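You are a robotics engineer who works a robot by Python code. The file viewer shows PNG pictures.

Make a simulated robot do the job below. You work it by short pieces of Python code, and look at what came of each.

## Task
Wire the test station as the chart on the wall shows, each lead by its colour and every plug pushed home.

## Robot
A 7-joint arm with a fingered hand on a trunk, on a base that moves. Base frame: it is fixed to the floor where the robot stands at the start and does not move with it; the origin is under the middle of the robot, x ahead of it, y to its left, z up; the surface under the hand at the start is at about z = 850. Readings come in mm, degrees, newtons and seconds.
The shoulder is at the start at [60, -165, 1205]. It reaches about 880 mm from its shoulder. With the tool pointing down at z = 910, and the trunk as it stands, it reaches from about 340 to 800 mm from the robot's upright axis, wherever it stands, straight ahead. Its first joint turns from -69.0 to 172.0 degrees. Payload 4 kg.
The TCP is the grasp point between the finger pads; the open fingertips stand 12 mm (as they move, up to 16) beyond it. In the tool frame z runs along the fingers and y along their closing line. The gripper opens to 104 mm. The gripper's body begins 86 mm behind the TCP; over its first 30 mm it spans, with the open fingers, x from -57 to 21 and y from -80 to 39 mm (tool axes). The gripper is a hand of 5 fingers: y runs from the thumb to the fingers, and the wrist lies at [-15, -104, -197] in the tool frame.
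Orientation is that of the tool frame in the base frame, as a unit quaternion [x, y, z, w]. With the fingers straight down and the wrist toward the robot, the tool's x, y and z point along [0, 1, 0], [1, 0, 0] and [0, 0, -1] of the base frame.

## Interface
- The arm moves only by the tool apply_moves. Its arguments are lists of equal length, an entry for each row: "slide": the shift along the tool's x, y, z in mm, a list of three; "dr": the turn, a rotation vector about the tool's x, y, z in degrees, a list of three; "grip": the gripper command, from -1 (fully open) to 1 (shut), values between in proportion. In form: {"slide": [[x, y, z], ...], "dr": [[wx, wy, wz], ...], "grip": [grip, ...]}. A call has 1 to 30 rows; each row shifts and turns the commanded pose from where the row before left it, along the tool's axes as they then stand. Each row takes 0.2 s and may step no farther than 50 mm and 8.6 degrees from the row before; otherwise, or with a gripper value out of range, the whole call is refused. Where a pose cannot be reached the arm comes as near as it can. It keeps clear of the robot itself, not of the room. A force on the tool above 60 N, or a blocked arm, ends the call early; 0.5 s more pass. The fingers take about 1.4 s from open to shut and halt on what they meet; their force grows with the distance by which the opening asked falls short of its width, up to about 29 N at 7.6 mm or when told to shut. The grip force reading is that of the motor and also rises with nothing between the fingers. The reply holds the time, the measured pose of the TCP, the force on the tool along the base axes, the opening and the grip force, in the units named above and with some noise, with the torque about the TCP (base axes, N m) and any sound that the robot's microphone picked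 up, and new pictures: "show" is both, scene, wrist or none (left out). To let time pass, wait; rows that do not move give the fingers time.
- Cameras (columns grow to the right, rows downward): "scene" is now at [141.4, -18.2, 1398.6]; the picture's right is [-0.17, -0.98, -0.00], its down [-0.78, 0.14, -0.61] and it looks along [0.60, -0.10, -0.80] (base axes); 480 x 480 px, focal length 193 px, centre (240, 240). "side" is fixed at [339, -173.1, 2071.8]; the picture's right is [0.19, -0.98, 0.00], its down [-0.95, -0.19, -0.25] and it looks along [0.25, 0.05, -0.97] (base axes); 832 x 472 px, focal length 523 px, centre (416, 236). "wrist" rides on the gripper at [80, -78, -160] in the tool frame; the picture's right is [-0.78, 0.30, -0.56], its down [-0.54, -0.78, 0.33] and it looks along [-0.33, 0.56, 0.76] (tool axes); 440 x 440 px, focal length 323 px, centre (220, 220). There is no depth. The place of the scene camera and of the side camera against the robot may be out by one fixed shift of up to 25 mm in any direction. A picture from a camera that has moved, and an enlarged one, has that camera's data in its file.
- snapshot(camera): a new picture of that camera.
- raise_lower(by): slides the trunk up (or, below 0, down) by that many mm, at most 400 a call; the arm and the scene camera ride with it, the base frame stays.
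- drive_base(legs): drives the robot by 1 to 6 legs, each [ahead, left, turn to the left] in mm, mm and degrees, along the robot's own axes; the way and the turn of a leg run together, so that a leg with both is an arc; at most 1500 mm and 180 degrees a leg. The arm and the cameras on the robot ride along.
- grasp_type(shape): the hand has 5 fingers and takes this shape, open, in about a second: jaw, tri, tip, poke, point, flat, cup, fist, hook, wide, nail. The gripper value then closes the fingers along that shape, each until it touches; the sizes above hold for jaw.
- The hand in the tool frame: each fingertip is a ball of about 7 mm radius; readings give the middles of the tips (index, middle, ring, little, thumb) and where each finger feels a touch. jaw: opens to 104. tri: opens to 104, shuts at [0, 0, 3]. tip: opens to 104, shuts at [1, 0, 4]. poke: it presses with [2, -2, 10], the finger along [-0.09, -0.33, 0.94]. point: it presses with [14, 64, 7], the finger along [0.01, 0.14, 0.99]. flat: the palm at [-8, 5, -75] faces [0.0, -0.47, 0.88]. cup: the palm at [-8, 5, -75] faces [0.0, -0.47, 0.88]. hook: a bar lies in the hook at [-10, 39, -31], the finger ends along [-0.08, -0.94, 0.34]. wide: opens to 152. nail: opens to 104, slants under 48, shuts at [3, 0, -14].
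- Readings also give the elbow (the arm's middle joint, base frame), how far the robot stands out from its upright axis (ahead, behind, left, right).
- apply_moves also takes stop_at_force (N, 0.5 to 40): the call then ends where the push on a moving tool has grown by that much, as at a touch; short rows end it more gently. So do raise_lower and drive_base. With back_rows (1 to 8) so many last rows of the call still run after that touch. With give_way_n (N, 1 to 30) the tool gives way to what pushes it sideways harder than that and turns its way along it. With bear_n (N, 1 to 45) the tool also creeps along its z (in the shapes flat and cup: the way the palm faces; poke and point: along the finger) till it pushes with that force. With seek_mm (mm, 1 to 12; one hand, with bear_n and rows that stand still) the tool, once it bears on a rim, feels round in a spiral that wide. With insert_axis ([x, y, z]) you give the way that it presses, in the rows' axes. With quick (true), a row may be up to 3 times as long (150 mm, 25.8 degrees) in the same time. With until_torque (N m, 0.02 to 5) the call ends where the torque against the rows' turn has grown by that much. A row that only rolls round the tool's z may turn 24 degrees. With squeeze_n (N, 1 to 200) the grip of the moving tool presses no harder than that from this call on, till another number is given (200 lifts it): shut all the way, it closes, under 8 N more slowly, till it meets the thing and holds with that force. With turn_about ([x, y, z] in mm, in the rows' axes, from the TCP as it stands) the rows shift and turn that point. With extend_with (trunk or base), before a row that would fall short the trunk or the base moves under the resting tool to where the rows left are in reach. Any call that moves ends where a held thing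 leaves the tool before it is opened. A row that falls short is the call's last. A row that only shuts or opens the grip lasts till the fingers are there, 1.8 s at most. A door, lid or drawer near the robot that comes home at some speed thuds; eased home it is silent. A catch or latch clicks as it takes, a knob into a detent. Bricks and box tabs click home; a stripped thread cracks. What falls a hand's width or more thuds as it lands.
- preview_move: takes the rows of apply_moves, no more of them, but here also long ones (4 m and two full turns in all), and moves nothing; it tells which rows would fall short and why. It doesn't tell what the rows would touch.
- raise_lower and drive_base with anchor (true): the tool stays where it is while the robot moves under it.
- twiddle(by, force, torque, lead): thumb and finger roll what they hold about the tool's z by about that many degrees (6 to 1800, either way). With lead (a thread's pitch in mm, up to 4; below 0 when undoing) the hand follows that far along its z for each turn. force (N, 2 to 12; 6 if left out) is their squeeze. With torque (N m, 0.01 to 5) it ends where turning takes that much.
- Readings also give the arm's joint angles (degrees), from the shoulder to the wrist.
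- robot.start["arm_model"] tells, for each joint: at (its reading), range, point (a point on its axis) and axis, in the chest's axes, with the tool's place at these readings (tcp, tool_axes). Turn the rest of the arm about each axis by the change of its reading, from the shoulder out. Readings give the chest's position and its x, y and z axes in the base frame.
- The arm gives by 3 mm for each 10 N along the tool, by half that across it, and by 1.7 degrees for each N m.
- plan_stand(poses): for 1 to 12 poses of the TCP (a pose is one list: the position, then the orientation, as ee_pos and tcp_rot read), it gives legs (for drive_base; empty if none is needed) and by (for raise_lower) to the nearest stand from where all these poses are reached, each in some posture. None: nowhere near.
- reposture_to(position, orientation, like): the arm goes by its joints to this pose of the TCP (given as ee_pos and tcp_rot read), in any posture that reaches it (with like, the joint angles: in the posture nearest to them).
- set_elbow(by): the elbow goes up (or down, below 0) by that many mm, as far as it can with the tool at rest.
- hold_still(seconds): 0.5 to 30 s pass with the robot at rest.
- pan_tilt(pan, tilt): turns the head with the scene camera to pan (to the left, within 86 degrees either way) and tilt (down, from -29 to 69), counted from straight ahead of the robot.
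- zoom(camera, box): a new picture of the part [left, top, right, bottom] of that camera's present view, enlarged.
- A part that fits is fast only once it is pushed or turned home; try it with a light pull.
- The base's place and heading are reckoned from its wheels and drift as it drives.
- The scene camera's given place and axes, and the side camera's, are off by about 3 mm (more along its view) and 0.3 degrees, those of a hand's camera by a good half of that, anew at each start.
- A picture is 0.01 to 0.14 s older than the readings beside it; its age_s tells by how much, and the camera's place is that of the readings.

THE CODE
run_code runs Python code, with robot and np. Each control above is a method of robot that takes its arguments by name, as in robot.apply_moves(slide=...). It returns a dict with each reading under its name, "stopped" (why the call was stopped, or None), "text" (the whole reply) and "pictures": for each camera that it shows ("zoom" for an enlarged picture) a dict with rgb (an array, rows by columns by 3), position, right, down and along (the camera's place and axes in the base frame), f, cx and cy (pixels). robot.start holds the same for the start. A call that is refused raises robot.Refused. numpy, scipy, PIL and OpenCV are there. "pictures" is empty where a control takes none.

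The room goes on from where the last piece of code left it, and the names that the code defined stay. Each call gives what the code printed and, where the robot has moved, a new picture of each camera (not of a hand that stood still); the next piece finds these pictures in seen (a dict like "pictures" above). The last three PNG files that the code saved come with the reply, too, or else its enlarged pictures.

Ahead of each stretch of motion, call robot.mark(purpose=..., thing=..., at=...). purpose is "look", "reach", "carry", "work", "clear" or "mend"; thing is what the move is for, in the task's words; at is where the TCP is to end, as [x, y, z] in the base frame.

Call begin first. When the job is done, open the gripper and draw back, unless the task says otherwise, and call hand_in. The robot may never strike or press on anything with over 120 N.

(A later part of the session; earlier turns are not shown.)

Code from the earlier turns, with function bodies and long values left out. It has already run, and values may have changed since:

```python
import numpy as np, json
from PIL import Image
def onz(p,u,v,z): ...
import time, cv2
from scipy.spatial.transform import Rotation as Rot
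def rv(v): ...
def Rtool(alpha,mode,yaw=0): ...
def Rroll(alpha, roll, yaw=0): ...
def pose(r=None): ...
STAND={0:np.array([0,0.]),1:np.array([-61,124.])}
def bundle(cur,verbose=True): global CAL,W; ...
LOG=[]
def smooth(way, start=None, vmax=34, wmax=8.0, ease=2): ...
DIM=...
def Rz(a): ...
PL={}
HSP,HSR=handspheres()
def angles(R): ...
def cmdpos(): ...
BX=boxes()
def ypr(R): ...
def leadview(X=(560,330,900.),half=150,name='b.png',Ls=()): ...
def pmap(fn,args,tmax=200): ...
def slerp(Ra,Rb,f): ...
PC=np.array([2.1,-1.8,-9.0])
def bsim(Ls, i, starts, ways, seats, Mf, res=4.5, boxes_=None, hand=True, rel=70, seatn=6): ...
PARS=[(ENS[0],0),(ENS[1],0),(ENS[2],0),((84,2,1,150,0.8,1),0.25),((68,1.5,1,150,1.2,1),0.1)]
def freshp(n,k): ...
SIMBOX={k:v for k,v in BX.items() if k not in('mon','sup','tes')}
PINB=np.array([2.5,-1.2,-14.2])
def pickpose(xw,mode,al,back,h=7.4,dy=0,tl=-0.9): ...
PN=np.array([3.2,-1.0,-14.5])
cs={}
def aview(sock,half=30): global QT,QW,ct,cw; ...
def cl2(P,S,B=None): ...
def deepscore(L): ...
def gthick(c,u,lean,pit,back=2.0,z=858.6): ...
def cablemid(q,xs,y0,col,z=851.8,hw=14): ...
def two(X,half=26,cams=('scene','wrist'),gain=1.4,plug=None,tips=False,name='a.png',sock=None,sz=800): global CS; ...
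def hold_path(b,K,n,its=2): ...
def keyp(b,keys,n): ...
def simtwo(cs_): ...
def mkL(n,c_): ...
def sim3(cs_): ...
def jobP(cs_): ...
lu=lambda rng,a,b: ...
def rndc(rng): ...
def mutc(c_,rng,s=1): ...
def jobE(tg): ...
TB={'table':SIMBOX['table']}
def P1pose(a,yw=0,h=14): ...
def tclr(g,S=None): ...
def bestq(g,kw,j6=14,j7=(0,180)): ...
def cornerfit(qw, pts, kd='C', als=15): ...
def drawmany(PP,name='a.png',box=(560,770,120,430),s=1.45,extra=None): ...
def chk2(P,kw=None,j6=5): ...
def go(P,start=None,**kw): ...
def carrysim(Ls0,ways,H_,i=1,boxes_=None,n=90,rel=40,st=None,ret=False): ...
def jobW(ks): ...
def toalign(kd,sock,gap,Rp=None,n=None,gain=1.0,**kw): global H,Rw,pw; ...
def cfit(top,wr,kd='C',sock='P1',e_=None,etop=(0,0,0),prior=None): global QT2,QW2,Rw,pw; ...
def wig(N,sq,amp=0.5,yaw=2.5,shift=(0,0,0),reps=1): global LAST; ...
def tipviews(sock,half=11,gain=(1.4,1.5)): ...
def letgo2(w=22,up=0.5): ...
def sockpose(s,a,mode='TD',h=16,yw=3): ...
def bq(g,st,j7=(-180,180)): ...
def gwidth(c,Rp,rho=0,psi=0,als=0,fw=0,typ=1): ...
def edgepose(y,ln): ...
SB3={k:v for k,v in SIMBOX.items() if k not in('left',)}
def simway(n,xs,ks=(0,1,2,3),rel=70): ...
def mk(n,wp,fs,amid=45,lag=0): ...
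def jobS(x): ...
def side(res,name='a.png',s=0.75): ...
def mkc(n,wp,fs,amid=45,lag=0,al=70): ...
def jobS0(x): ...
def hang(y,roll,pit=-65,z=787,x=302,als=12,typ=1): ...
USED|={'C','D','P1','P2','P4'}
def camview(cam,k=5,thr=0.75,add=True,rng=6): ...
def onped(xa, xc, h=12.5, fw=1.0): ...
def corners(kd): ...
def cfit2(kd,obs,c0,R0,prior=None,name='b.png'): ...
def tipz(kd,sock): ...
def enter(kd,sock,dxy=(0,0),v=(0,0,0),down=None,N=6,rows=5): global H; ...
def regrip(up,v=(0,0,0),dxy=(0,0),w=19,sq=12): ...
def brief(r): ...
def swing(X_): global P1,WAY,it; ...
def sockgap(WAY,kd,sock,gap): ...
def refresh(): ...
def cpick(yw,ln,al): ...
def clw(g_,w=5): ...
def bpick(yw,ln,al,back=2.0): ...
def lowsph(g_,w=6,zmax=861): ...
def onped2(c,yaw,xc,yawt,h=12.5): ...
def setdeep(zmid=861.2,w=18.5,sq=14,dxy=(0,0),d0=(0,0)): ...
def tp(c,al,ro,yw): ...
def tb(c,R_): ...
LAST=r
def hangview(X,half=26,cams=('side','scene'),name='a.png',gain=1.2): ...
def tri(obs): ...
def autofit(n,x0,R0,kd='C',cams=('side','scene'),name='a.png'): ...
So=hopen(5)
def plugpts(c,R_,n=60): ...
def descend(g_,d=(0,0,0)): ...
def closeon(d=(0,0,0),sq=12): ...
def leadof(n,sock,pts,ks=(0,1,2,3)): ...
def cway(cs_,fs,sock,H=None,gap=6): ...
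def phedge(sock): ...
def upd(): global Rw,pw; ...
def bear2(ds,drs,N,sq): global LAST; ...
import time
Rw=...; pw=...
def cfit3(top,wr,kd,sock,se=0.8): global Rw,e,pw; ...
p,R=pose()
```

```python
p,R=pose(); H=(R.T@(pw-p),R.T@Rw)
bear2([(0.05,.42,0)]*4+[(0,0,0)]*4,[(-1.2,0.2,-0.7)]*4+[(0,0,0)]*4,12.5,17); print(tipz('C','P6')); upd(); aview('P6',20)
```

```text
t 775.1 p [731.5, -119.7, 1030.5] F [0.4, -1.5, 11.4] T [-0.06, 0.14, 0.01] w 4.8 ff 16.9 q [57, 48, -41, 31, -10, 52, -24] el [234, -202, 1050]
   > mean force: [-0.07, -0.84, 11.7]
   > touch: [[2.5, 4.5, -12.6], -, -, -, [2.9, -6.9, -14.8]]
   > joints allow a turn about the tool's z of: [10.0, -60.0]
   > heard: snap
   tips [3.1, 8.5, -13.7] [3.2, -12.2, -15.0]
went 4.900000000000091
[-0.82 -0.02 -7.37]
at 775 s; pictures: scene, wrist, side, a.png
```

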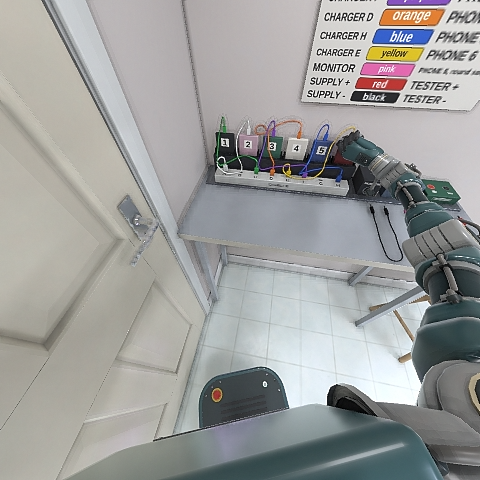

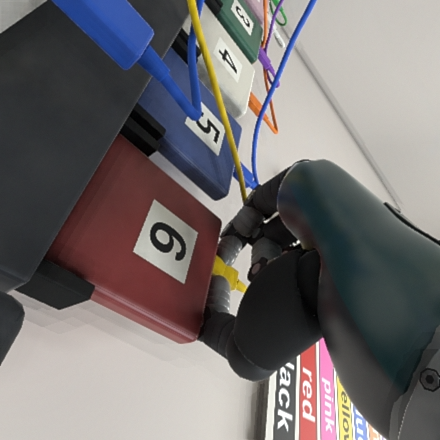

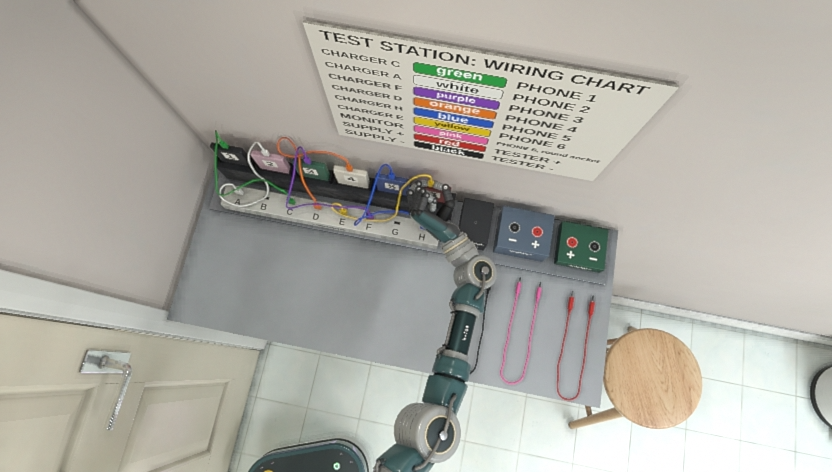

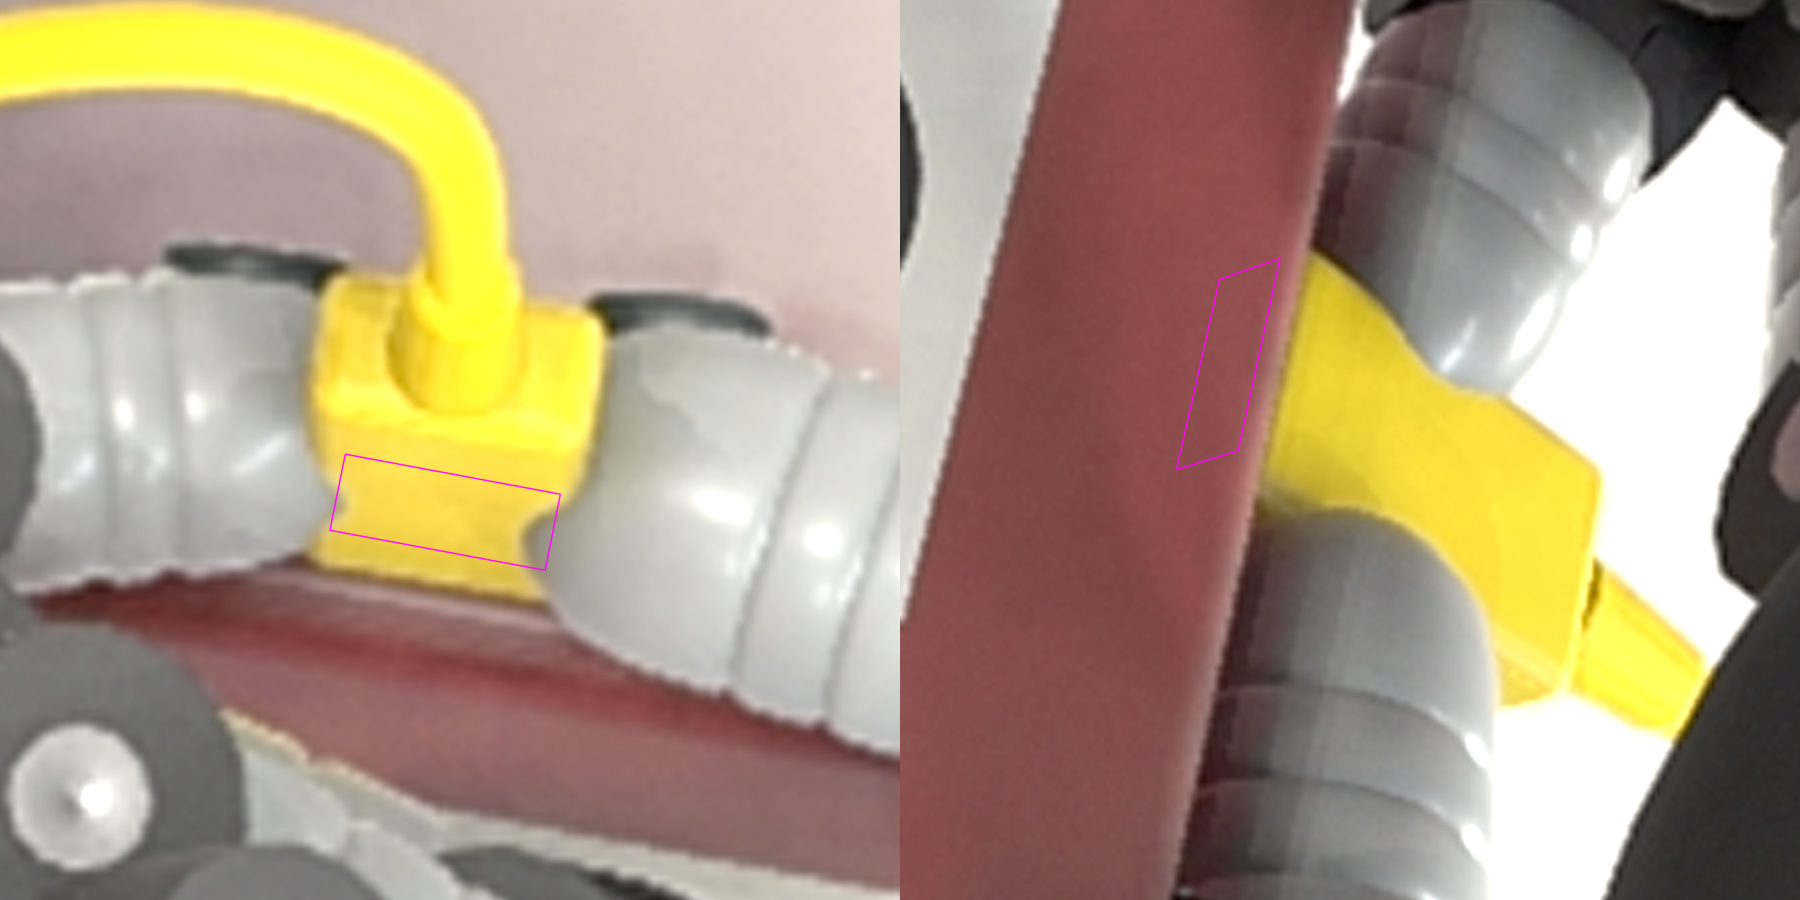

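```python
USED.add('P6') if isinstance(USED,set) else USED.append('P6')
robot.mark(purpose='clear',thing='yellow lead, small plug',at=(pose()[0]+[-110,-10,25]).tolist())
letgo2(20,up=1.5); p,R=pose(); pc=cmdpos(); R2=Rroll(20,-90,5)
way=[(pc+[-3,0,8],R),(pc+[-35,-4,18],slerp(R,R2,.1)),(pc+[-130,-10,30],slerp(R,R2,.7))]
P=smooth(way,start=(pc,R)); print(cl2(P[1:],So,SB3)); r=go(P,start=(pc,R))
leadview((680,-60,960),200)
```

```text
unloaded [-0.2, -0.2, 3.1]
t 777.5 p [731.0, -120.1, 1030.2] F [0.1, -0.1, 1.2] T [-0.03, -0.03, -0.01] w 24.6 ff 0.1 q [56, 50, -41, 33, -9, 51, -23] el [232, -208, 1052]
   > mean force: [-0.34, 0.46, 0.93]
   > touch: [-, -, -, -, [7.9, -43.6, -27.4]]
   > joints allow a turn about the tool's z of: [20.0, -60.0]
   tips [3.2, 17.9, -12.5] [1.9, -22.0, -14.3]
{}
t 779.9 p [601.0, -129.5, 1060.0] F [-0.5, 0.8, 0.0] T [0.01, 0.01, -0.04] w 21.7 ff 0.0 q [45, 85, -50, 87, -12, 22, 12] el [112, -347, 1145]
   > joints allow a turn about the tool's z of: [360.0, -160.0]
   tips [3.2, 17.9, -12.5] [2.1, -18.2, -15.2]
   err [0.04 0.34 0.11] [ 0.03  0.21 -0.29]
at 780 s; pictures: scene, wrist, side, b.png
```

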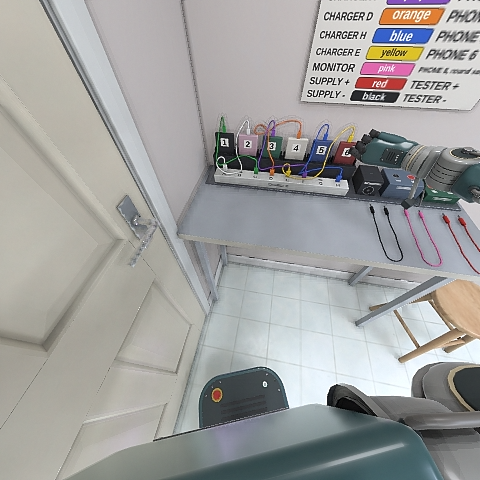

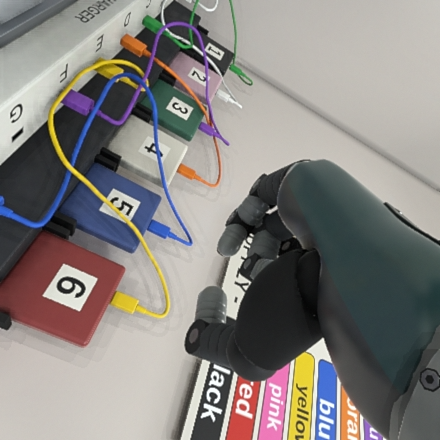

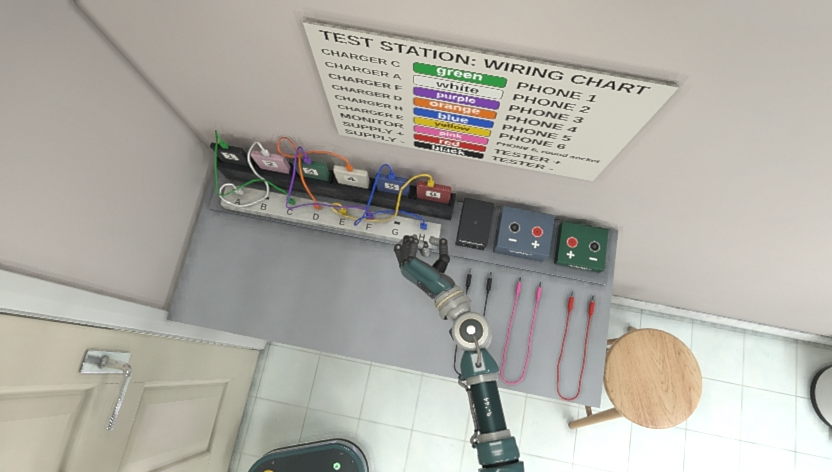

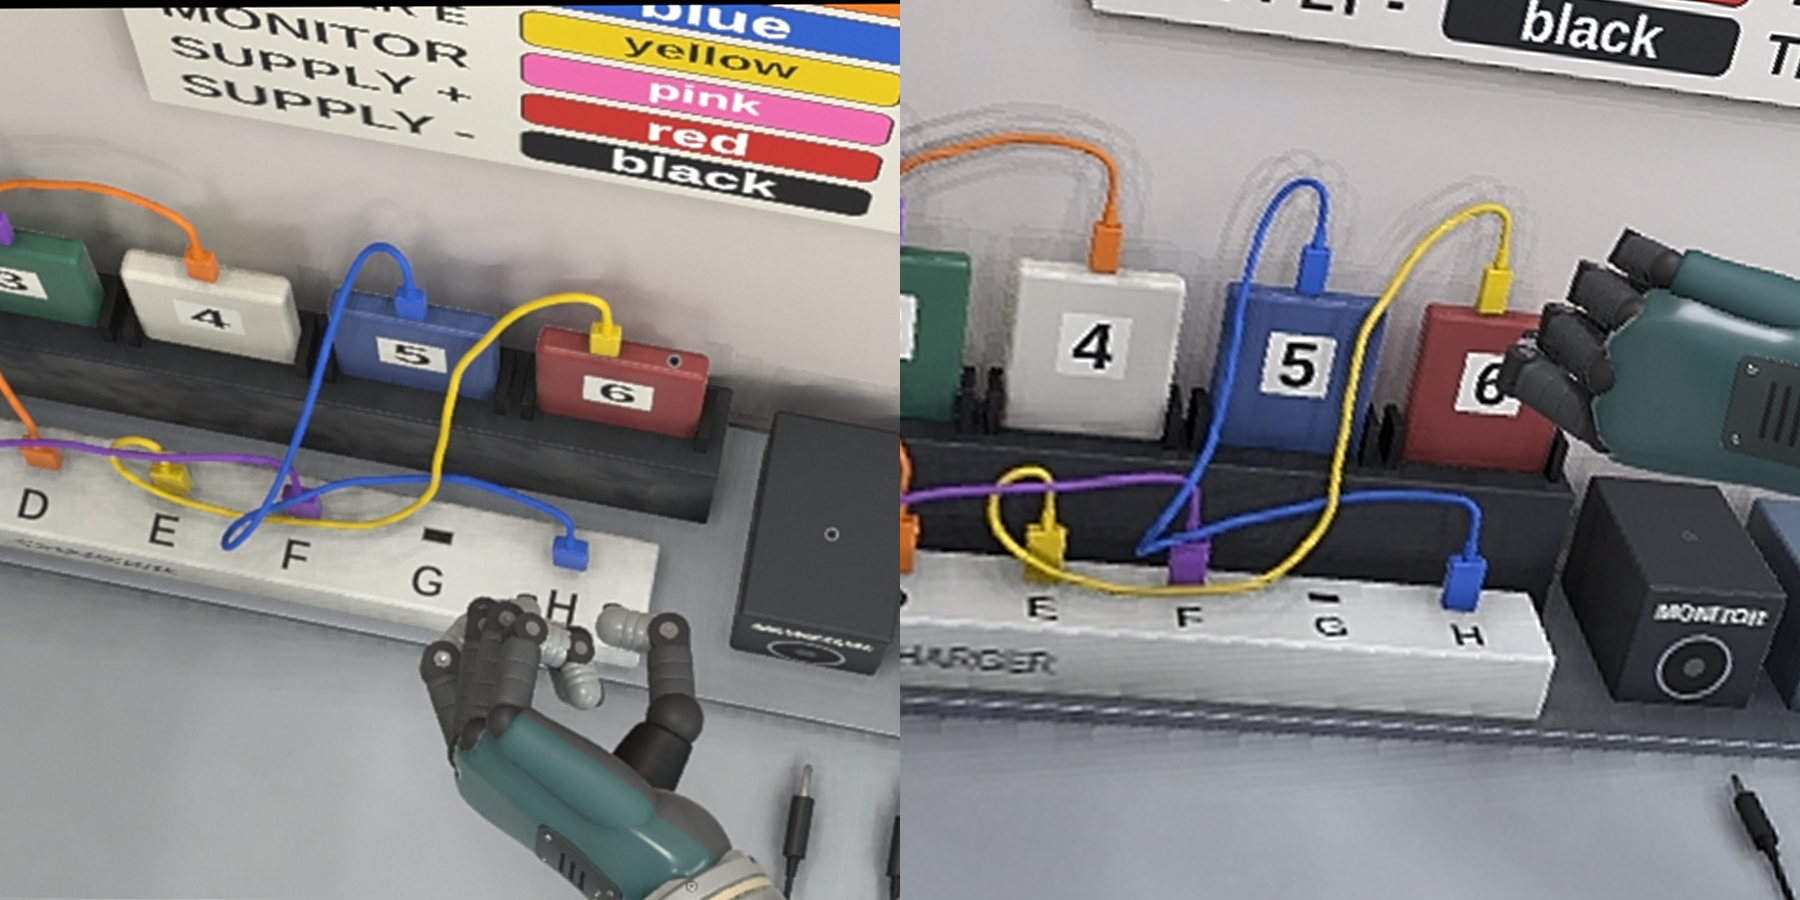

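```python
print(LAST['text']); print({k:np.round(v,1).tolist() for k,v in W.items()}); print(STAND, CAL['odo'],CAL['sx'],USED); print(SIMBOX.keys(),TB)
print(np.c_[HSP,HSR][24:])
```

```text
clock: 779.9
ee_pos: [601.0, -129.5, 1060.0]
tcp_rot: [-0.03, 0.769, 0.036, 0.637]
ft_force: [-0.5, 0.8, 0.0]
ft_torque: [0.01, 0.01, -0.04]
gripper_width: 21.7
finger_force: 0.0
shape: nail
fingertips: [[3.2, 17.9, -12.5], [-8.8, -3.3, -47.1], [-25.7, -6.5, -56.6], [-36.1, -7.7, -62.3], [2.1, -18.2, -15.2]]
joint angles: [44.9, 84.7, -50.1, 86.8, -11.5, 21.5, 12.4]
elbow: [112.2, -347.1, 1144.9]
joints allow a turn about the tool's z of: [360.0, -160.0]
trunk travel left (down, up): [-662.0, 248.0]
robot x, y, heading: [-158.1, 88.3, 20.5]
stands out: [638.0, 240.0, 240.0, 575.0]
chest position: [-154.4, 85.7, 1167.2]
chest axes: [[0.9367, 0.3502, -0.0016], [-0.3502, 0.9367, 0.0043], [0.003, -0.0034, 1.0]]
head pan, tilt: [-10.0, 52.6]
{'A': [657.7, 321.7, 894.7], 'B': [657.8, 258.6, 894.7], 'C': [657.8, 195.5, 894.7], 'D': [657.9, 132.5, 894.7], 'E': [658.0, 69.4, 894.7], 'F': [658.0, 6.3, 894.7], 'G': [658.1, -56.8, 894.7], 'H': [658.2, -119.9, 894.7], 'P1': [719.8, 331.8, 1015.9], 'P2': [719.9, 239.7, 1015.9], 'P3': [720.0, 147.5, 1015.9], 'P4': [720.0, 55.4, 1015.9], 'P5': [720.1, -36.7, 1015.9], 'P6': [720.2, -120.9, 1015.9], 'J6': [720.3, -150.9, 1015.9], 'MON': [685.3, -234.1, 925.8], 'S-': [692.3, -323.3, 920.6], 'S+': [692.4, -375.4, 920.6], 'T+': [692.4, -463.6, 890.6], 'T-': [692.5, -515.7, 890.6]}
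{0: array([0., 0.]), 1: array([-61., 124.]), 2: array([-158.,   88.])} [[ 0.87  0.31  0.07]
 [ 1.13  0.16  0.06]
 [-0.   -0.   -0.  ]] [[-0.    0.  ]
 [-0.77 -0.35]
 [ 0.28  0.33]] {'P4', 'C', 'F', 'P2', 'E', 'P1', 'P3', 'A', 'P6', 'H', 'P5', 'D'}
dict_keys(['table', 'wall', 'left', 'charger', 'rack', 'board', 'ph1', 'ph2', 'ph3', 'ph4', 'ph5', 'ph6']) {'table': (array([ 339., -580.,  815.]), array([758. , 434. , 850.2]))}
[[ -40.     -5.    -52.      8.  ]
 [ -43.5     3.5   -49.      8.75]
 [ -47.     12.    -46.      9.5 ]
 [ -12.     32.    -28.      9.5 ]
 [ -12.5    30.    -50.      9.75]
 [ -13.     28.    -72.     10.  ]
 [ -31.     23.    -34.      9.5 ]
 [ -31.     22.5   -55.      9.75]
 [ -31.     22.    -76.     10.  ]
 [ -47.     12.    -46.      9.5 ]
 [ -47.5    13.    -63.      9.75]
 [ -48.     14.    -80.     10.  ]
 [   0.     15.    -82.     18.  ]
 [  -2.     -5.    -98.5    20.  ]
 [  -4.    -25.   -115.     22.  ]
 [ -20.     15.    -82.     18.  ]
 [ -19.     -5.    -98.5    20.  ]
 [ -18.    -25.   -115.     22.  ]
 [ -40.     15.    -82.     18.  ]
 [ -36.     -5.    -98.5    20.  ]
 [ -32.    -25.   -115.     22.  ]
 [ -15.    -35.   -110.     30.  ]
 [ -15.    -53.5  -131.5    34.  ]
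 [ -15.    -72.   -153.     38.  ]
 [ -15.   -104.   -197.     58.  ]
 [  86.    -88.   -174.     18.  ]
 [  20.    -88.   -174.      7.  ]
 [  36.67  -88.   -174.      7.  ]
 [  53.33  -88.   -174.      7.  ]
 [  70.    -88.   -174.      7.  ]]
at 780 s; pictures: none, as the robot has not moved
```

```python
print([j['range'] for j in robot.start['arm_model']['joints']] if isinstance(robot.start['arm_model'],dict) and 'joints' in robot.start['arm_model'] else robot.start['arm_model'])
import re
def qof(r):
    m=re.search(r'joint angles: \[(.*?)\]',r['text']); return np.array([float(x) for x in m.group(1).split(',')])
def elof(r):
    m=re.search(r'elbow: \[(.*?)\]',r['text']); return np.array([float(x) for x in m.group(1).split(',')])
last=None
for r in LOG:
    if 540<r['clock']<690:
        p=np.array(r['ee_pos']); 
        if last is None or np.linalg.norm(p-last)>25:
            print(r['clock'],p.round(),np.round(angles(Rot.from_quat(r['tcp_rot']).as_matrix())),qof(r).round(),elof(r).round()); last=p
```

```text
{'at': [112.27, 30.69, -67.93, 126.86, -91.8, 109.01, -86.64], 'range': [[-66.0, 170.0], [-23.0, 147.0], [-147.0, 147.0], [2.0, 144.0], [-164.0, 164.0], [-115.0, 115.0], [-172.0, 172.0]], 'point': [[57.3, -92.7, 0.2], [57.3, -162.7, 0.3], [138.4, -214.7, 33.9], [333.6, -320.1, 122.6], [325.1, -222.0, 157.1], [272.5, -16.5, 205.8], [305.7, -16.6, 161.9]], 'axis': [[0.0, -1.0, 0.0019], [0.381, -0.0017, -0.9246], [0.7951, -0.5098, 0.3286], [-0.5304, -0.3216, 0.7844], [-0.2416, 0.9442, 0.2238], [-0.7956, -0.0607, -0.6028], [0.604, -0.0016, -0.797]], 'slides': [False, False, False, False, False, False, False], 'tcp': [377.5, -2.0, 8.8], 'tool_axes': [[-0.0007, 1.0, -0.0025], [1.0, 0.0007, 0.0028], [0.0028, -0.0025, -1.0]]}
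540.1 [674.  69. 909.] [ 19. -86.   1.] [  63.   52.  -78.   70. -128.   -2.  130.] [ 235. -213. 1068.]
547.9 [605.  47. 940.] [ 21. -89.   2.] [  46.   62.  -54.   91. -128.   12.  123.] [ 186. -268. 1057.]
553.3 [ 551. -159.  866.] [ 70.  88. -22.] [  85.   51. -105.   70. -120.   97.  -21.] [ 256. -204. 1152.]
558.7 [ 540. -207.  857.] [ 70.  88. -24.] [  84.   57. -106.   71. -121.   95.  -22.] [ 241. -231. 1149.]
569.4 [ 310.  -53. 1300.] [ 39. 163. -11.] [ 167.   52. -124.  107.  -60.  115.   62.] [ 105. -263. 1384.]
580.0 [ 430.  -52. 1090.] [  27. -151.   -6.] [ 136.   81. -119.  123.  -96.   73.   88.] [ 122. -338. 1208.]
584.8 [674.   7. 929.] [ 20. -93.  -0.] [ 64.  59. -76.  72. -57.   8.  54.] [ 221. -247. 1083.]
609.0 [602.  -4. 946.] [ 22. -89.   3.] [ 72.  72. -88.  91. -52.   2.  60.] [ 179. -301. 1125.]
615.8 [564. 333. 865.] [63. 95. 33.] [  88.   -4. -117.   40. -114.   77.  -34.] [ 258.  112. 1137.]
622.2 [560. 284. 856.] [66. 95. 16.] [  80.   -4.  -98.   31. -129.   90.  -33.] [ 254.  116. 1101.]
631.8 [ 423.  187. 1185.] [ 44. 137.   7.] [ 132.   20. -115.   86.  -75.  103.   34.] [ 223.  -49. 1377.]
636.6 [ 314. -164. 1305.] [  18. -155.   22.] [157.  90. -91. 107. -66. 111.  45.] [  85. -362. 1180.]
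641.7 [ 548. -128.  861.] [66. 95.  2.] [  99.   55. -125.   86. -121.   83.  -20.] [ 244. -224. 1182.]
648.3 [ 311. -166. 1308.] [  18. -155.   22.] [140.  90. -73. 107. -65. 112.  45.] [  87. -360. 1180.]
662.7 [ 436. -175. 1086.] [  24. -137.    3.] [ 125.  104. -102.  114.  -83.   70.   57.] [  29. -374. 1123.]
667.4 [ 674. -117.  928.] [ 18. -94.   5.] [ 70.  67. -88.  60.  -2.  29.   2.] [ 194. -283. 1110.]
689.6 [ 617. -131.  932.] [ 22. -84.   2.] [ 60.  78. -79.  78.  10.  20.  -0.] [ 146. -321. 1120.]
at 780 s; pictures: none, as the robot has not moved
```

```python
print(PARS, PC, PINB, PN)
for k_ in ('POLY','LEADS','LP','PTS','UP0'):
    if k_ in globals(): print(k_,type(globals()[k_]), list(globals()[k_].keys()) if isinstance(globals()[k_],dict) else '')
leadview((560,-390,880),230)
```

```text
[((74, 2, 1, 150, 0.8, 1), 0), ((78, 2, 1, 70, 0.5, 1), 0), ((74, 2, 1, 300, 0.55, 1), 0), ((84, 2, 1, 150, 0.8, 1), 0.25), ((68, 1.5, 1, 150, 1.2, 1), 0.1)] [ 2.1 -1.8 -9. ] [  2.5  -1.2 -14.2] [  3.2  -1.  -14.5]
POLY <class 'dict'> ['blue', 'orange', 'green', 'yellow', 'purple', 'black', 'pink', 'red']
at 780 s; pictures: b.png
```

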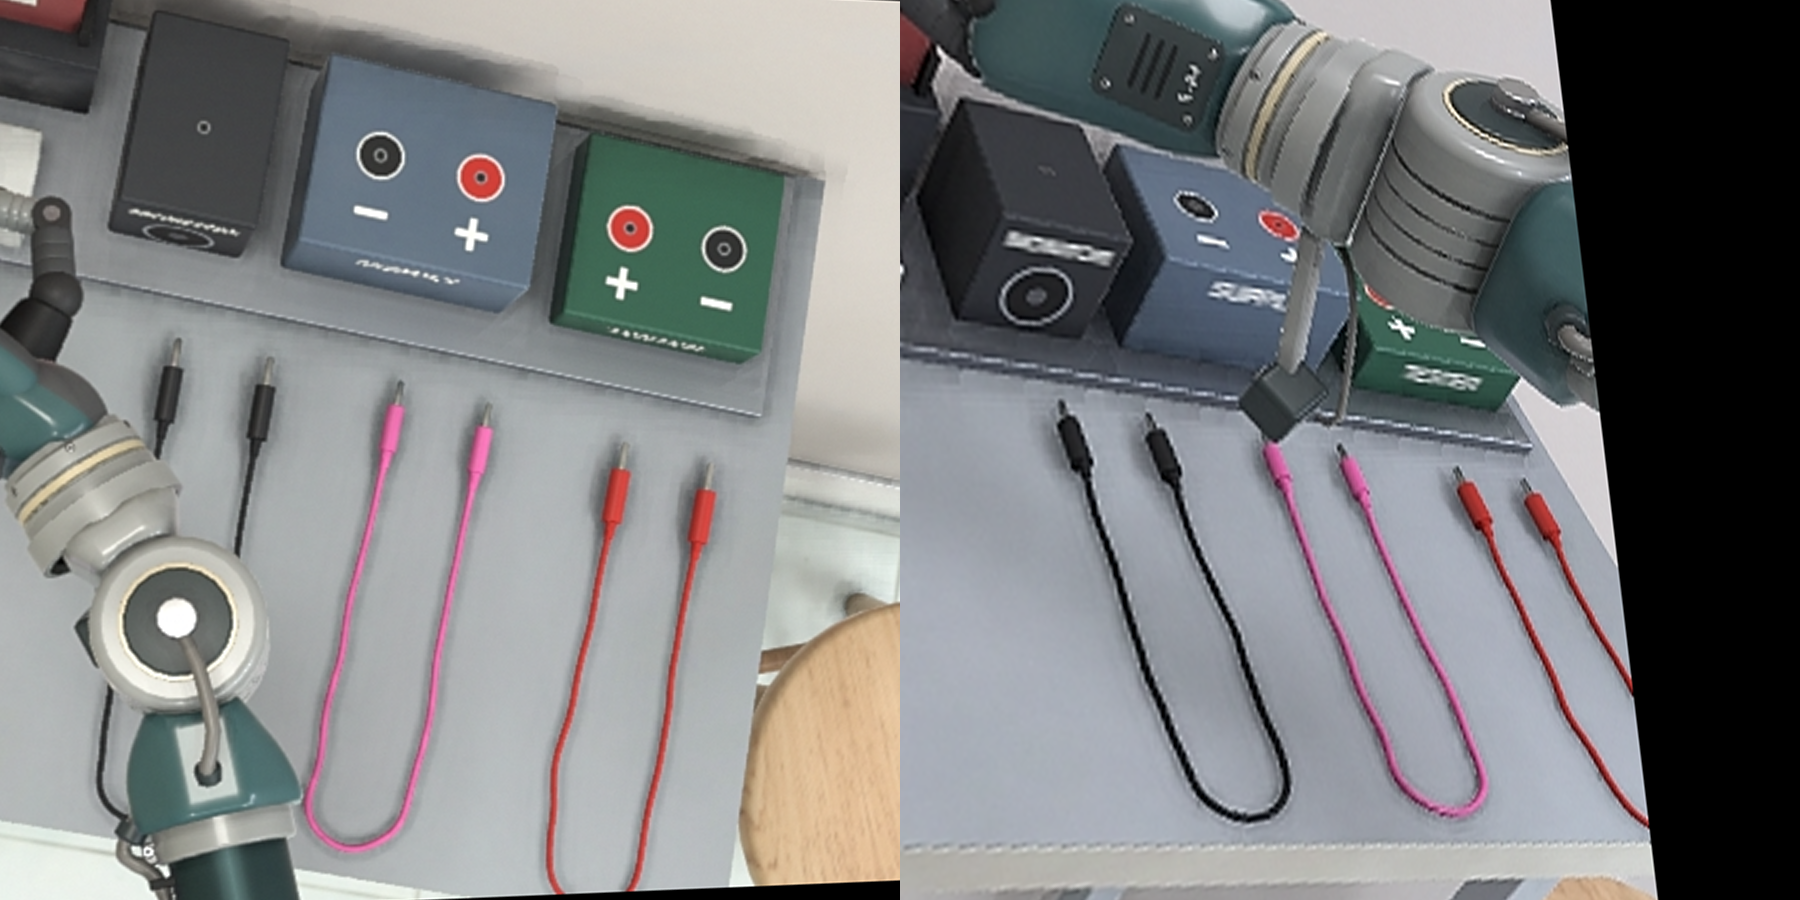

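```python
q=cs['sideq']
for nm,z,pts in (('mon',925.8,[(155,13),(288,40),(253,222),(113,197)]),('sup',920.6,[(333,56),(556,104),(530,286),(297,238)]),('tes',890.6,[(592,134),(785,176),(764,346),(565,305)])):
    X=np.array([onz(q,u,v,z) for u,v in pts]); lo=np.r_[X[2:,0].mean(),X[1:3,1].mean(),850]; hi=np.r_[X[:2,0].mean(),X[[0,3],1].mean(),z]; print(nm,lo.round(1),hi.round(1)); SB3[nm]=(lo,hi)
print([k for k in BX])
for k in ('mon','sup','tes'): BX.setdefault(k,SB3[k])
def spose(s,al,yw,h=15): R_=Rtool(al,'TD',yw); return (W[s]+[0,0,h]-R_@PN,R_)
def ppose(c,al,ro,yw): R_=Rroll(al,ro,yw); return (np.array(c,float)-R_@PN,R_)
KEY={}
for k in ('black1','black2','pink1','pink2','red1','red2'): KEY[k]=pickpose(PL[k],'HS',72,2)
for s_,yw in (('MON',5),('S-',5),('S+',15),('T+',5),('T-',15),('J6',37)): KEY[s_]=spose(s_,18,yw)
for k,y in (('mL',-280),('mR',-500)):
    KEY[k+'1']=ppose((560,y,930),58,135,0); KEY[k+'2']=ppose((590,y,990),42,180,0); KEY[k+'3']=ppose((630,y,1000),28,225,5)
def ev(st,keys=None): return {k:int(bestq(g,dict(base=st[:3],dz=st[3]),j6=-200 if k in W else 10,j7=(-180,180))[0]) for k,g in KEY.items() if keys is None or k in keys}
res=[]; t0=time.time()
for hd in (0,20,40):
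  for sx in (-20,20,60,100):
    for sy in (-330,-400,-470,-540):
      for dz in (-40,40):
        b=np.array([sx,sy])-Rz(hd)[:2,:2]@[60,-165]; st=(round(b[0]),round(b[1]),hd,dz); m=ev(st); res.append((min(m.values()),np.mean(sorted(m.values())[:5]),st,(sx,sy),min(m,key=m.get)))
res.sort(key=lambda r:-r[0]-r[1]*.3); print(time.time()-t0)
for r_ in res[:15]: print(r_)
print(ev(res[0][2]))
```

```text
mon [ 642.3 -266.5  850. ] [ 737.7 -198.8  925.8]
sup [ 642.1 -408.3  850. ] [ 738.3 -290.1  920.6]
tes [ 645.  -543.9  850. ] [ 738.6 -435.4  890.6]
['table', 'wall', 'left', 'charger', 'rack', 'mon', 'sup', 'tes', 'board', 'ph1', 'ph2', 'ph3', 'ph4', 'ph5', 'ph6']
7.609787464141846
(25, np.float64(25.6), (-92, -312, 40, 40), (60, -400), 'black1')
(24, np.float64(24.8), (0, -165, 0, 40), (60, -330), 'black1')
(23, np.float64(26.2), (-132, -312, 40, 40), (20, -400), 'T-')
(23, np.float64(25.8), (-93, -265, 20, 40), (20, -400), 'T-')
(23, np.float64(25.4), (-53, -195, 20, 40), (60, -330), 'T-')
(23, np.float64(25.2), (-92, -242, 40, 40), (60, -330), 'T-')
(23, np.float64(25.0), (-53, -265, 20, 40), (60, -400), 'black1')
(23, np.float64(24.8), (-40, -235, 0, 40), (20, -400), 'black1')
(23, np.float64(24.6), (-92, -382, 40, 40), (60, -470), 'black1')
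(23, np.float64(24.4), (0, -235, 0, 40), (60, -400), 'black1')
(23, np.float64(23.8), (-53, -335, 20, 40), (60, -470), 'black1')
(23, np.float64(23.8), (-52, -312, 40, 40), (100, -400), 'black1')
(23, np.float64(23.6), (-40, -235, 0, -40), (20, -400), 'black1')
(22, np.float64(24.4), (-13, -195, 20, 40), (100, -330), 'black1')
(22, np.float64(24.4), (-52, -242, 40, 40), (100, -330), 'black1')
{'black1': 25, 'black2': 25, 'pink1': 25, 'pink2': 26, 'red1': 29, 'red2': 33, 'MON': 46, 'S-': 63, 'S+': 68, 'T+': 63, 'T-': 45, 'J6': 51, 'mL1': 27, 'mL2': 40, 'mL3': 46, 'mR1': 28, 'mR2': 48, 'mR3': 45}
at 780 s; pictures: none, as the robot has not moved
```

```python
print(ev((-70,-270,20.5,-40)))
def rway(c,hd,kd,sock,al=72,yw=5,wps=None,gap=6,back=2):
    g=pickpose((c[0],c[1],hd),'HS',al,back); H_=(g[1].T@(np.r_[c[:2],850+DIM[kd]['T']/2]-g[0]),g[1].T@Rz(hd)); d=DIM[kd]; ce=W[sock]+[0,0,gap+d['l']+d['L']/2]
    Re=Rtool(90-al,'TD',yw); f=lambda c_,R_:(np.array(c_,float)-R_@H_[0],R_); way=[(g[0]+[0,0,20],g[1])]
    for c_,a_,r_,y_ in wps: way.append(f(c_,Rroll(a_,r_,y_)))
    way+=[f(ce+[-15,0,12],Re),f(ce,Re)]; return g,H_,way,f(ce-[0,0,gap+d['l']],Re)
def jobR(x):
    Ls=[];st=[];ws=[];se=[]
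    for k in (0,1,2,3):
        L=freshp(x['n'],k); c,Rp=L.plug(x['i']); g,H_,way,seat=rway(c,np.degrees(np.arctan2(Rp[1,0],Rp[0,0])),L.k[x['i']],x['sock'],x.get('al',72),x.get('yw',5),x['wps']); Ls.append(L); st.append(g); ws.append(way); se.append(seat)
    b,o=bsim(Ls,x['i'],st,ws,se,x.get('Mf',300),boxes_=SB3,rel=70); c,R=b.plug(1-x['i']); return c,R,b.P,o['tr'],o['touch'],x
def side2(res,name='a.png',s=1.0,x0=300,y0=-50,y1=-600):
    o=[]
    for c,R,P,tr,tc,x in res:
        im=np.full((int(280*s)+int(480*s),int((y0-y1)*s),3),255,np.uint8); f=lambda X:np.c_[(y0-X[:,1])*s,(770-X[:,0])*s].astype(np.int32); f2=lambda X:np.c_[(y0-X[:,1])*s,480*s+(1120-X[:,2])*s].astype(np.int32)
        for k_ in('table','charger','ph6','mon','sup','tes'):
            for F_ in (f,f2): u=F_(np.array(SB3[k_])); cv2.rectangle(im,tuple(map(int,u[0])),tuple(map(int,u[1])),(150,150,150),1)
        for k_,v in PL.items():
            if k_[:3] in('bla','pin','red') and k_[:3]!=x['n'][:3]: u=f(np.array([[v[0]+25,v[1],0],[v[0]-200,v[1],0]])); cv2.line(im,tuple(map(int,u[0])),tuple(map(int,u[1])),(220,220,220),2)
        for j,Q in enumerate(tr[0][::2]):
            col=tuple(int(v) for v in cv2.applyColorMap(np.uint8([[j*255*2//len(tr[0])]]),cv2.COLORMAP_JET)[0,0])
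            for F_ in (f,f2): cv2.polylines(im,[F_(Q)],False,col,1)
        for Q,c_,R_ in zip(P,c,R):
            for F_ in (f,f2): cv2.polylines(im,[F_(Q)],False,(0,0,0),2); cv2.polylines(im,[F_(np.array([c_-R_[:,0]*12,c_+R_[:,0]*25]))],False,(255,0,0),4)
        cv2.putText(im,'%s %d %s'%(x['n'],x['i'],x['sock']),(5,20),0,.6,(0,0,0)); o.append(im); print(x['n'],x['i'],x['sock'],[(c_.round().astype(int).tolist(),ypr(R_).astype(int).tolist()[:2]) for c_,R_ in zip(c,R)],tc.round())
    Image.fromarray(np.hstack(o)).save(name)
def stdw(c,sock,yw=5,h=0):
    t=W[sock]; zt=max(t[2]+55,975)+h; f=lambda a,b:(c[0]+(t[0]-25-c[0])*a,c[1]+(t[1]-c[1])*b)
    return [(f(0.05,.15)+(850+(zt-850)*.5,),58,135,0),(f(.3,.5)+(850+(zt-850)*.85,),42,180,yw*.4),(f(.7,.85)+(zt,),28,228,yw*.8)]
print([(i,freshp('pink',0).plug(i)[0].round()) for i in (0,1)])
xs=[dict(n='pink',i=i,sock=s_,yw=yw,wps=stdw(freshp('pink',0).plug(i)[0],s_,yw)) for i in (0,1) for s_,yw in (('MON',5),('J6',36))]
t0=time.time(); res=pmap(jobR,xs,60); print(time.time()-t0); side2(res,s=0.85)
```

```text
{'black1': 21, 'black2': 21, 'pink1': 21, 'pink2': 22, 'red1': 23, 'red2': 24, 'MON': 40, 'S-': 59, 'S+': 68, 'T+': 70, 'T-': 54, 'J6': 50, 'mL1': 24, 'mL2': 36, 'mL3': 48, 'mR1': 23, 'mR2': 33, 'mR3': 54}
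[(0, array([ 568., -364.,  854.])), (1, array([ 566., -410.,  854.]))]
2.305250644683838
pink 0 J6 [([588, -336, 854], [-113, -1]), ([606, -292, 855], [-111, -6]), ([586, -345, 854], [-112, -1]), ([599, -307, 855], [-110, -8])] [65. 57. 63. 69.]
pink 0 MON [([556, -415, 854], [-111, 2]), ([565, -408, 855], [-113, 3]), ([558, -413, 854], [-108, 2]), ([561, -413, 854], [-107, 2])] [87. 86. 85. 85.]
pink 1 J6 [([574, -347, 854], [-111, 0]), ([585, -331, 854], [-108, -1]), ([573, -352, 854], [-111, 0]), ([575, -342, 855], [-112, -6])] [68. 60. 62. 58.]
pink 1 MON [([567, -372, 854], [-38, 2]), ([567, -387, 855], [-94, 3]), ([565, -372, 854], [-53, 2]), ([560, -373, 854], [-95, 2])] [103.  99.  99. 102.]
at 780 s; pictures: a.png
```

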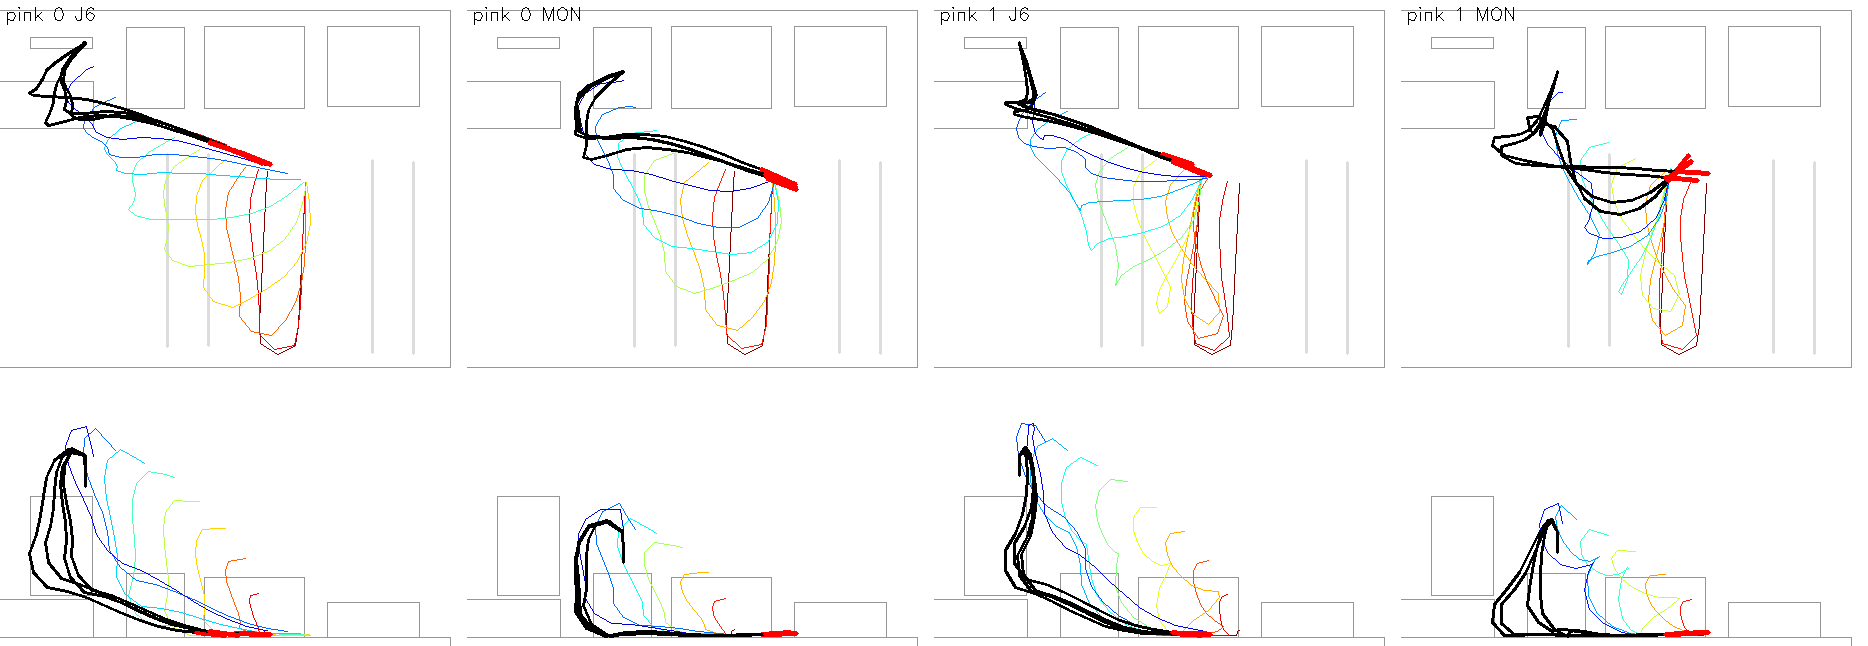

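```python
def pick2(c,hd,al=72,back=2,h=7.4,tl=-0.9):
    # nail pick of a round plug with heading hd: tool x along the plug
    Rt=Rtool(al,'HS',hd)@rv([np.radians(tl),0,0]); u=Rz(hd)[:,0]; return np.r_[c[:2],850+h]-u*back-Rt@PINB,Rt
for st in [(-70,-270,20.5,-40),(-70,-270,20.5,60),(-70,-270,20.5,160),(-20,-270,20.5,60),(-70,-400,20.5,60)]:
    for c in [(560,-410),(590,-330),(480,-330)]:
        print(st,c,[(hd,int(bestq(pick2(c,hd),dict(base=st[:3],dz=st[3]),j6=10,j7=(-180,180))[0])) for hd in (30,0,-30,-60,-90,-110,-140,-180,-210)])
print(bestq(pick2((560,-410),-110),dict(base=(-70,-270,20.5),dz=60),j6=10,j7=(-180,180)))
```

```text
(-70, -270, 20.5, -40) (560, -410) [(30, 26), (0, 23), (-30, 18), (-60, 13), (-90, 9), (-110, 5), (-140, 9), (-180, 36), (-210, 44)]
(-70, -270, 20.5, -40) (590, -330) [(30, 31), (0, 23), (-30, 17), (-60, 10), (-90, -99), (-110, -99), (-140, -99), (-180, 36), (-210, 38)]
(-70, -270, 20.5, -40) (480, -330) [(30, 22), (0, 19), (-30, 17), (-60, 16), (-90, 16), (-110, 19), (-140, 29), (-180, 49), (-210, 26)]
(-70, -270, 20.5, 60) (560, -410) [(30, 21), (0, 28), (-30, 23), (-60, 19), (-90, -99), (-110, -99), (-140, -99), (-180, 29), (-210, 54)]
(-70, -270, 20.5, 60) (590, -330) [(30, 26), (0, 28), (-30, 22), (-60, -99), (-90, -99), (-110, -99), (-140, -99), (-180, -99), (-210, 50)]
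(-70, -270, 20.5, 60) (480, -330) [(30, 21), (0, 23), (-30, 21), (-60, 20), (-90, 21), (-110, 23), (-140, 31), (-180, 54), (-210, 39)]
(-70, -270, 20.5, 160) (560, -410) [(30, 18), (0, 32), (-30, 31), (-60, -99), (-90, -99), (-110, -99), (-140, -99), (-180, -99), (-210, 32)]
(-70, -270, 20.5, 160) (590, -330) [(30, 23), (0, 35), (-30, -99), (-60, -99), (-90, -99), (-110, -99), (-140, -99), (-180, -99), (-210, 20)]
(-70, -270, 20.5, 160) (480, -330) [(30, 17), (0, 27), (-30, 26), (-60, 24), (-90, 18), (-110, -99), (-140, 17), (-180, 48), (-210, 53)]
(-20, -270, 20.5, 60) (560, -410) [(30, 17), (0, 25), (-30, 22), (-60, 21), (-90, 18), (-110, 18), (-140, 24), (-180, 46), (-210, 51)]
(-20, -270, 20.5, 60) (590, -330) [(30, 24), (0, 25), (-30, 22), (-60, 18), (-90, -99), (-110, -99), (-140, -99), (-180, 46), (-210, 45)]
(-20, -270, 20.5, 60) (480, -330) [(30, 19), (0, 20), (-30, 20), (-60, 22), (-90, 25), (-110, 28), (-140, 37), (-180, 57), (-210, 34)]
(-70, -400, 20.5, 60) (560, -410) [(30, 27), (0, 25), (-30, 21), (-60, -99), (-90, -99), (-110, -99), (-140, -99), (-180, 36), (-210, 42)]
(-70, -400, 20.5, 60) (590, -330) [(30, 32), (0, 26), (-30, -99), (-60, -99), (-90, -99), (-110, -99), (-140, -99), (-180, -99), (-210, 40)]
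(-70, -400, 20.5, 60) (480, -330) [(30, 24), (0, 21), (-30, 20), (-60, 17), (-90, 14), (-110, 17), (-140, 32), (-180, 50), (-210, 24)]
(-99, None, None)
at 780 s; pictures: none, as the robot has not moved
```

```python
xs=[dict(n=n,i=i,sock=s_,yw=5,wps=stdw(freshp(n,0).plug(i)[0],s_,5)) for n,s_ in (('black','S-'),('red','S+')) for i in (0,1)]
res=pmap(jobR,xs,60); side2(res,s=0.85)
for k,c in (('p2a',(560,-412)),('p2b',(590,-320)),('r2',(560,-540))): KEY[k]=pick2(c,-110)
res=[]
for hd in (0,20.5):
  for sx in (60,100,140):
    for sy in (-340,-400,-460):
      for dz in (-40,20,80):
        b=np.array([sx,sy])-Rz(hd)[:2,:2]@[60,-165]; st=(round(b[0]),round(b[1]),hd,dz); m=ev(st); res.append((min(m.values()),np.mean(sorted(m.values())[:5]),st,(sx,sy),min(m,key=m.get)))
res.sort(key=lambda r:-r[0]-r[1]*.3)
for r_ in res[:14]: print(r_)
print(ev(res[0][2]))
```

```text
black 0 S- [([545, -303, 855], [-123, 2]), ([559, -331, 856], [-119, 4]), ([548, -306, 855], [-119, 2]), ([554, -304, 855], [-123, 0])] [59. 54. 57. 52.]
black 1 S- [([556, -237, 855], [60, 2]), ([574, -200, 856], [66, 3]), ([561, -234, 855], [53, 2]), ([559, -246, 855], [62, 1])] [85. 83. 83. 82.]
red 0 S+ [([541, -545, 855], [-101, 2]), ([547, -546, 856], [-111, 3]), ([544, -542, 855], [-98, 1]), ([540, -542, 855], [-112, 2])] [87. 87. 85. 85.]
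red 1 S+ [([551, -498, 855], [-51, 2]), ([544, -528, 856], [-66, 4]), ([553, -497, 855], [-48, 2]), ([547, -500, 855], [-104, 2])] [ 99.  97.  99. 101.]
(21, np.float64(22.0), (26, -206, 20.5, 80), (140, -340), 'p2b')
(20, np.float64(21.8), (26, -266, 20.5, 80), (140, -400), 'p2b')
(20, np.float64(21.0), (80, -235, 0, 80), (140, -400), 'p2b')
(20, np.float64(20.6), (80, -175, 0, 80), (140, -340), 'p2b')
(19, np.float64(19.8), (26, -266, 20.5, 20), (140, -400), 'black2')
(19, np.float64(19.8), (26, -326, 20.5, 20), (140, -460), 'p2b')
(19, np.float64(19.6), (80, -235, 0, 20), (140, -400), 'black2')
(17, np.float64(21.4), (26, -326, 20.5, 80), (140, -460), 'p2b')
(17, np.float64(19.2), (26, -206, 20.5, 20), (140, -340), 'r2')
(17, np.float64(19.0), (80, -175, 0, 20), (140, -340), 'r2')
(17, np.float64(19.0), (80, -295, 0, 20), (140, -460), 'black1')
(16, np.float64(19.2), (80, -295, 0, 80), (140, -460), 'p2b')
(16, np.float64(18.2), (80, -235, 0, -40), (140, -400), 'r2')
(14, np.float64(17.2), (80, -175, 0, -40), (140, -340), 'r2')
{'black1': 22, 'black2': 23, 'pink1': 25, 'pink2': 26, 'red1': 25, 'red2': 22, 'MON': 47, 'S-': 52, 'S+': 63, 'T+': 70, 'T-': 51, 'J6': 66, 'mL1': 27, 'mL2': 31, 'mL3': 30, 'mR1': 33, 'mR2': 35, 'mR3': 44, 'p2a': 24, 'p2b': 21, 'r2': 22}
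at 780 s; pictures: a.png
```

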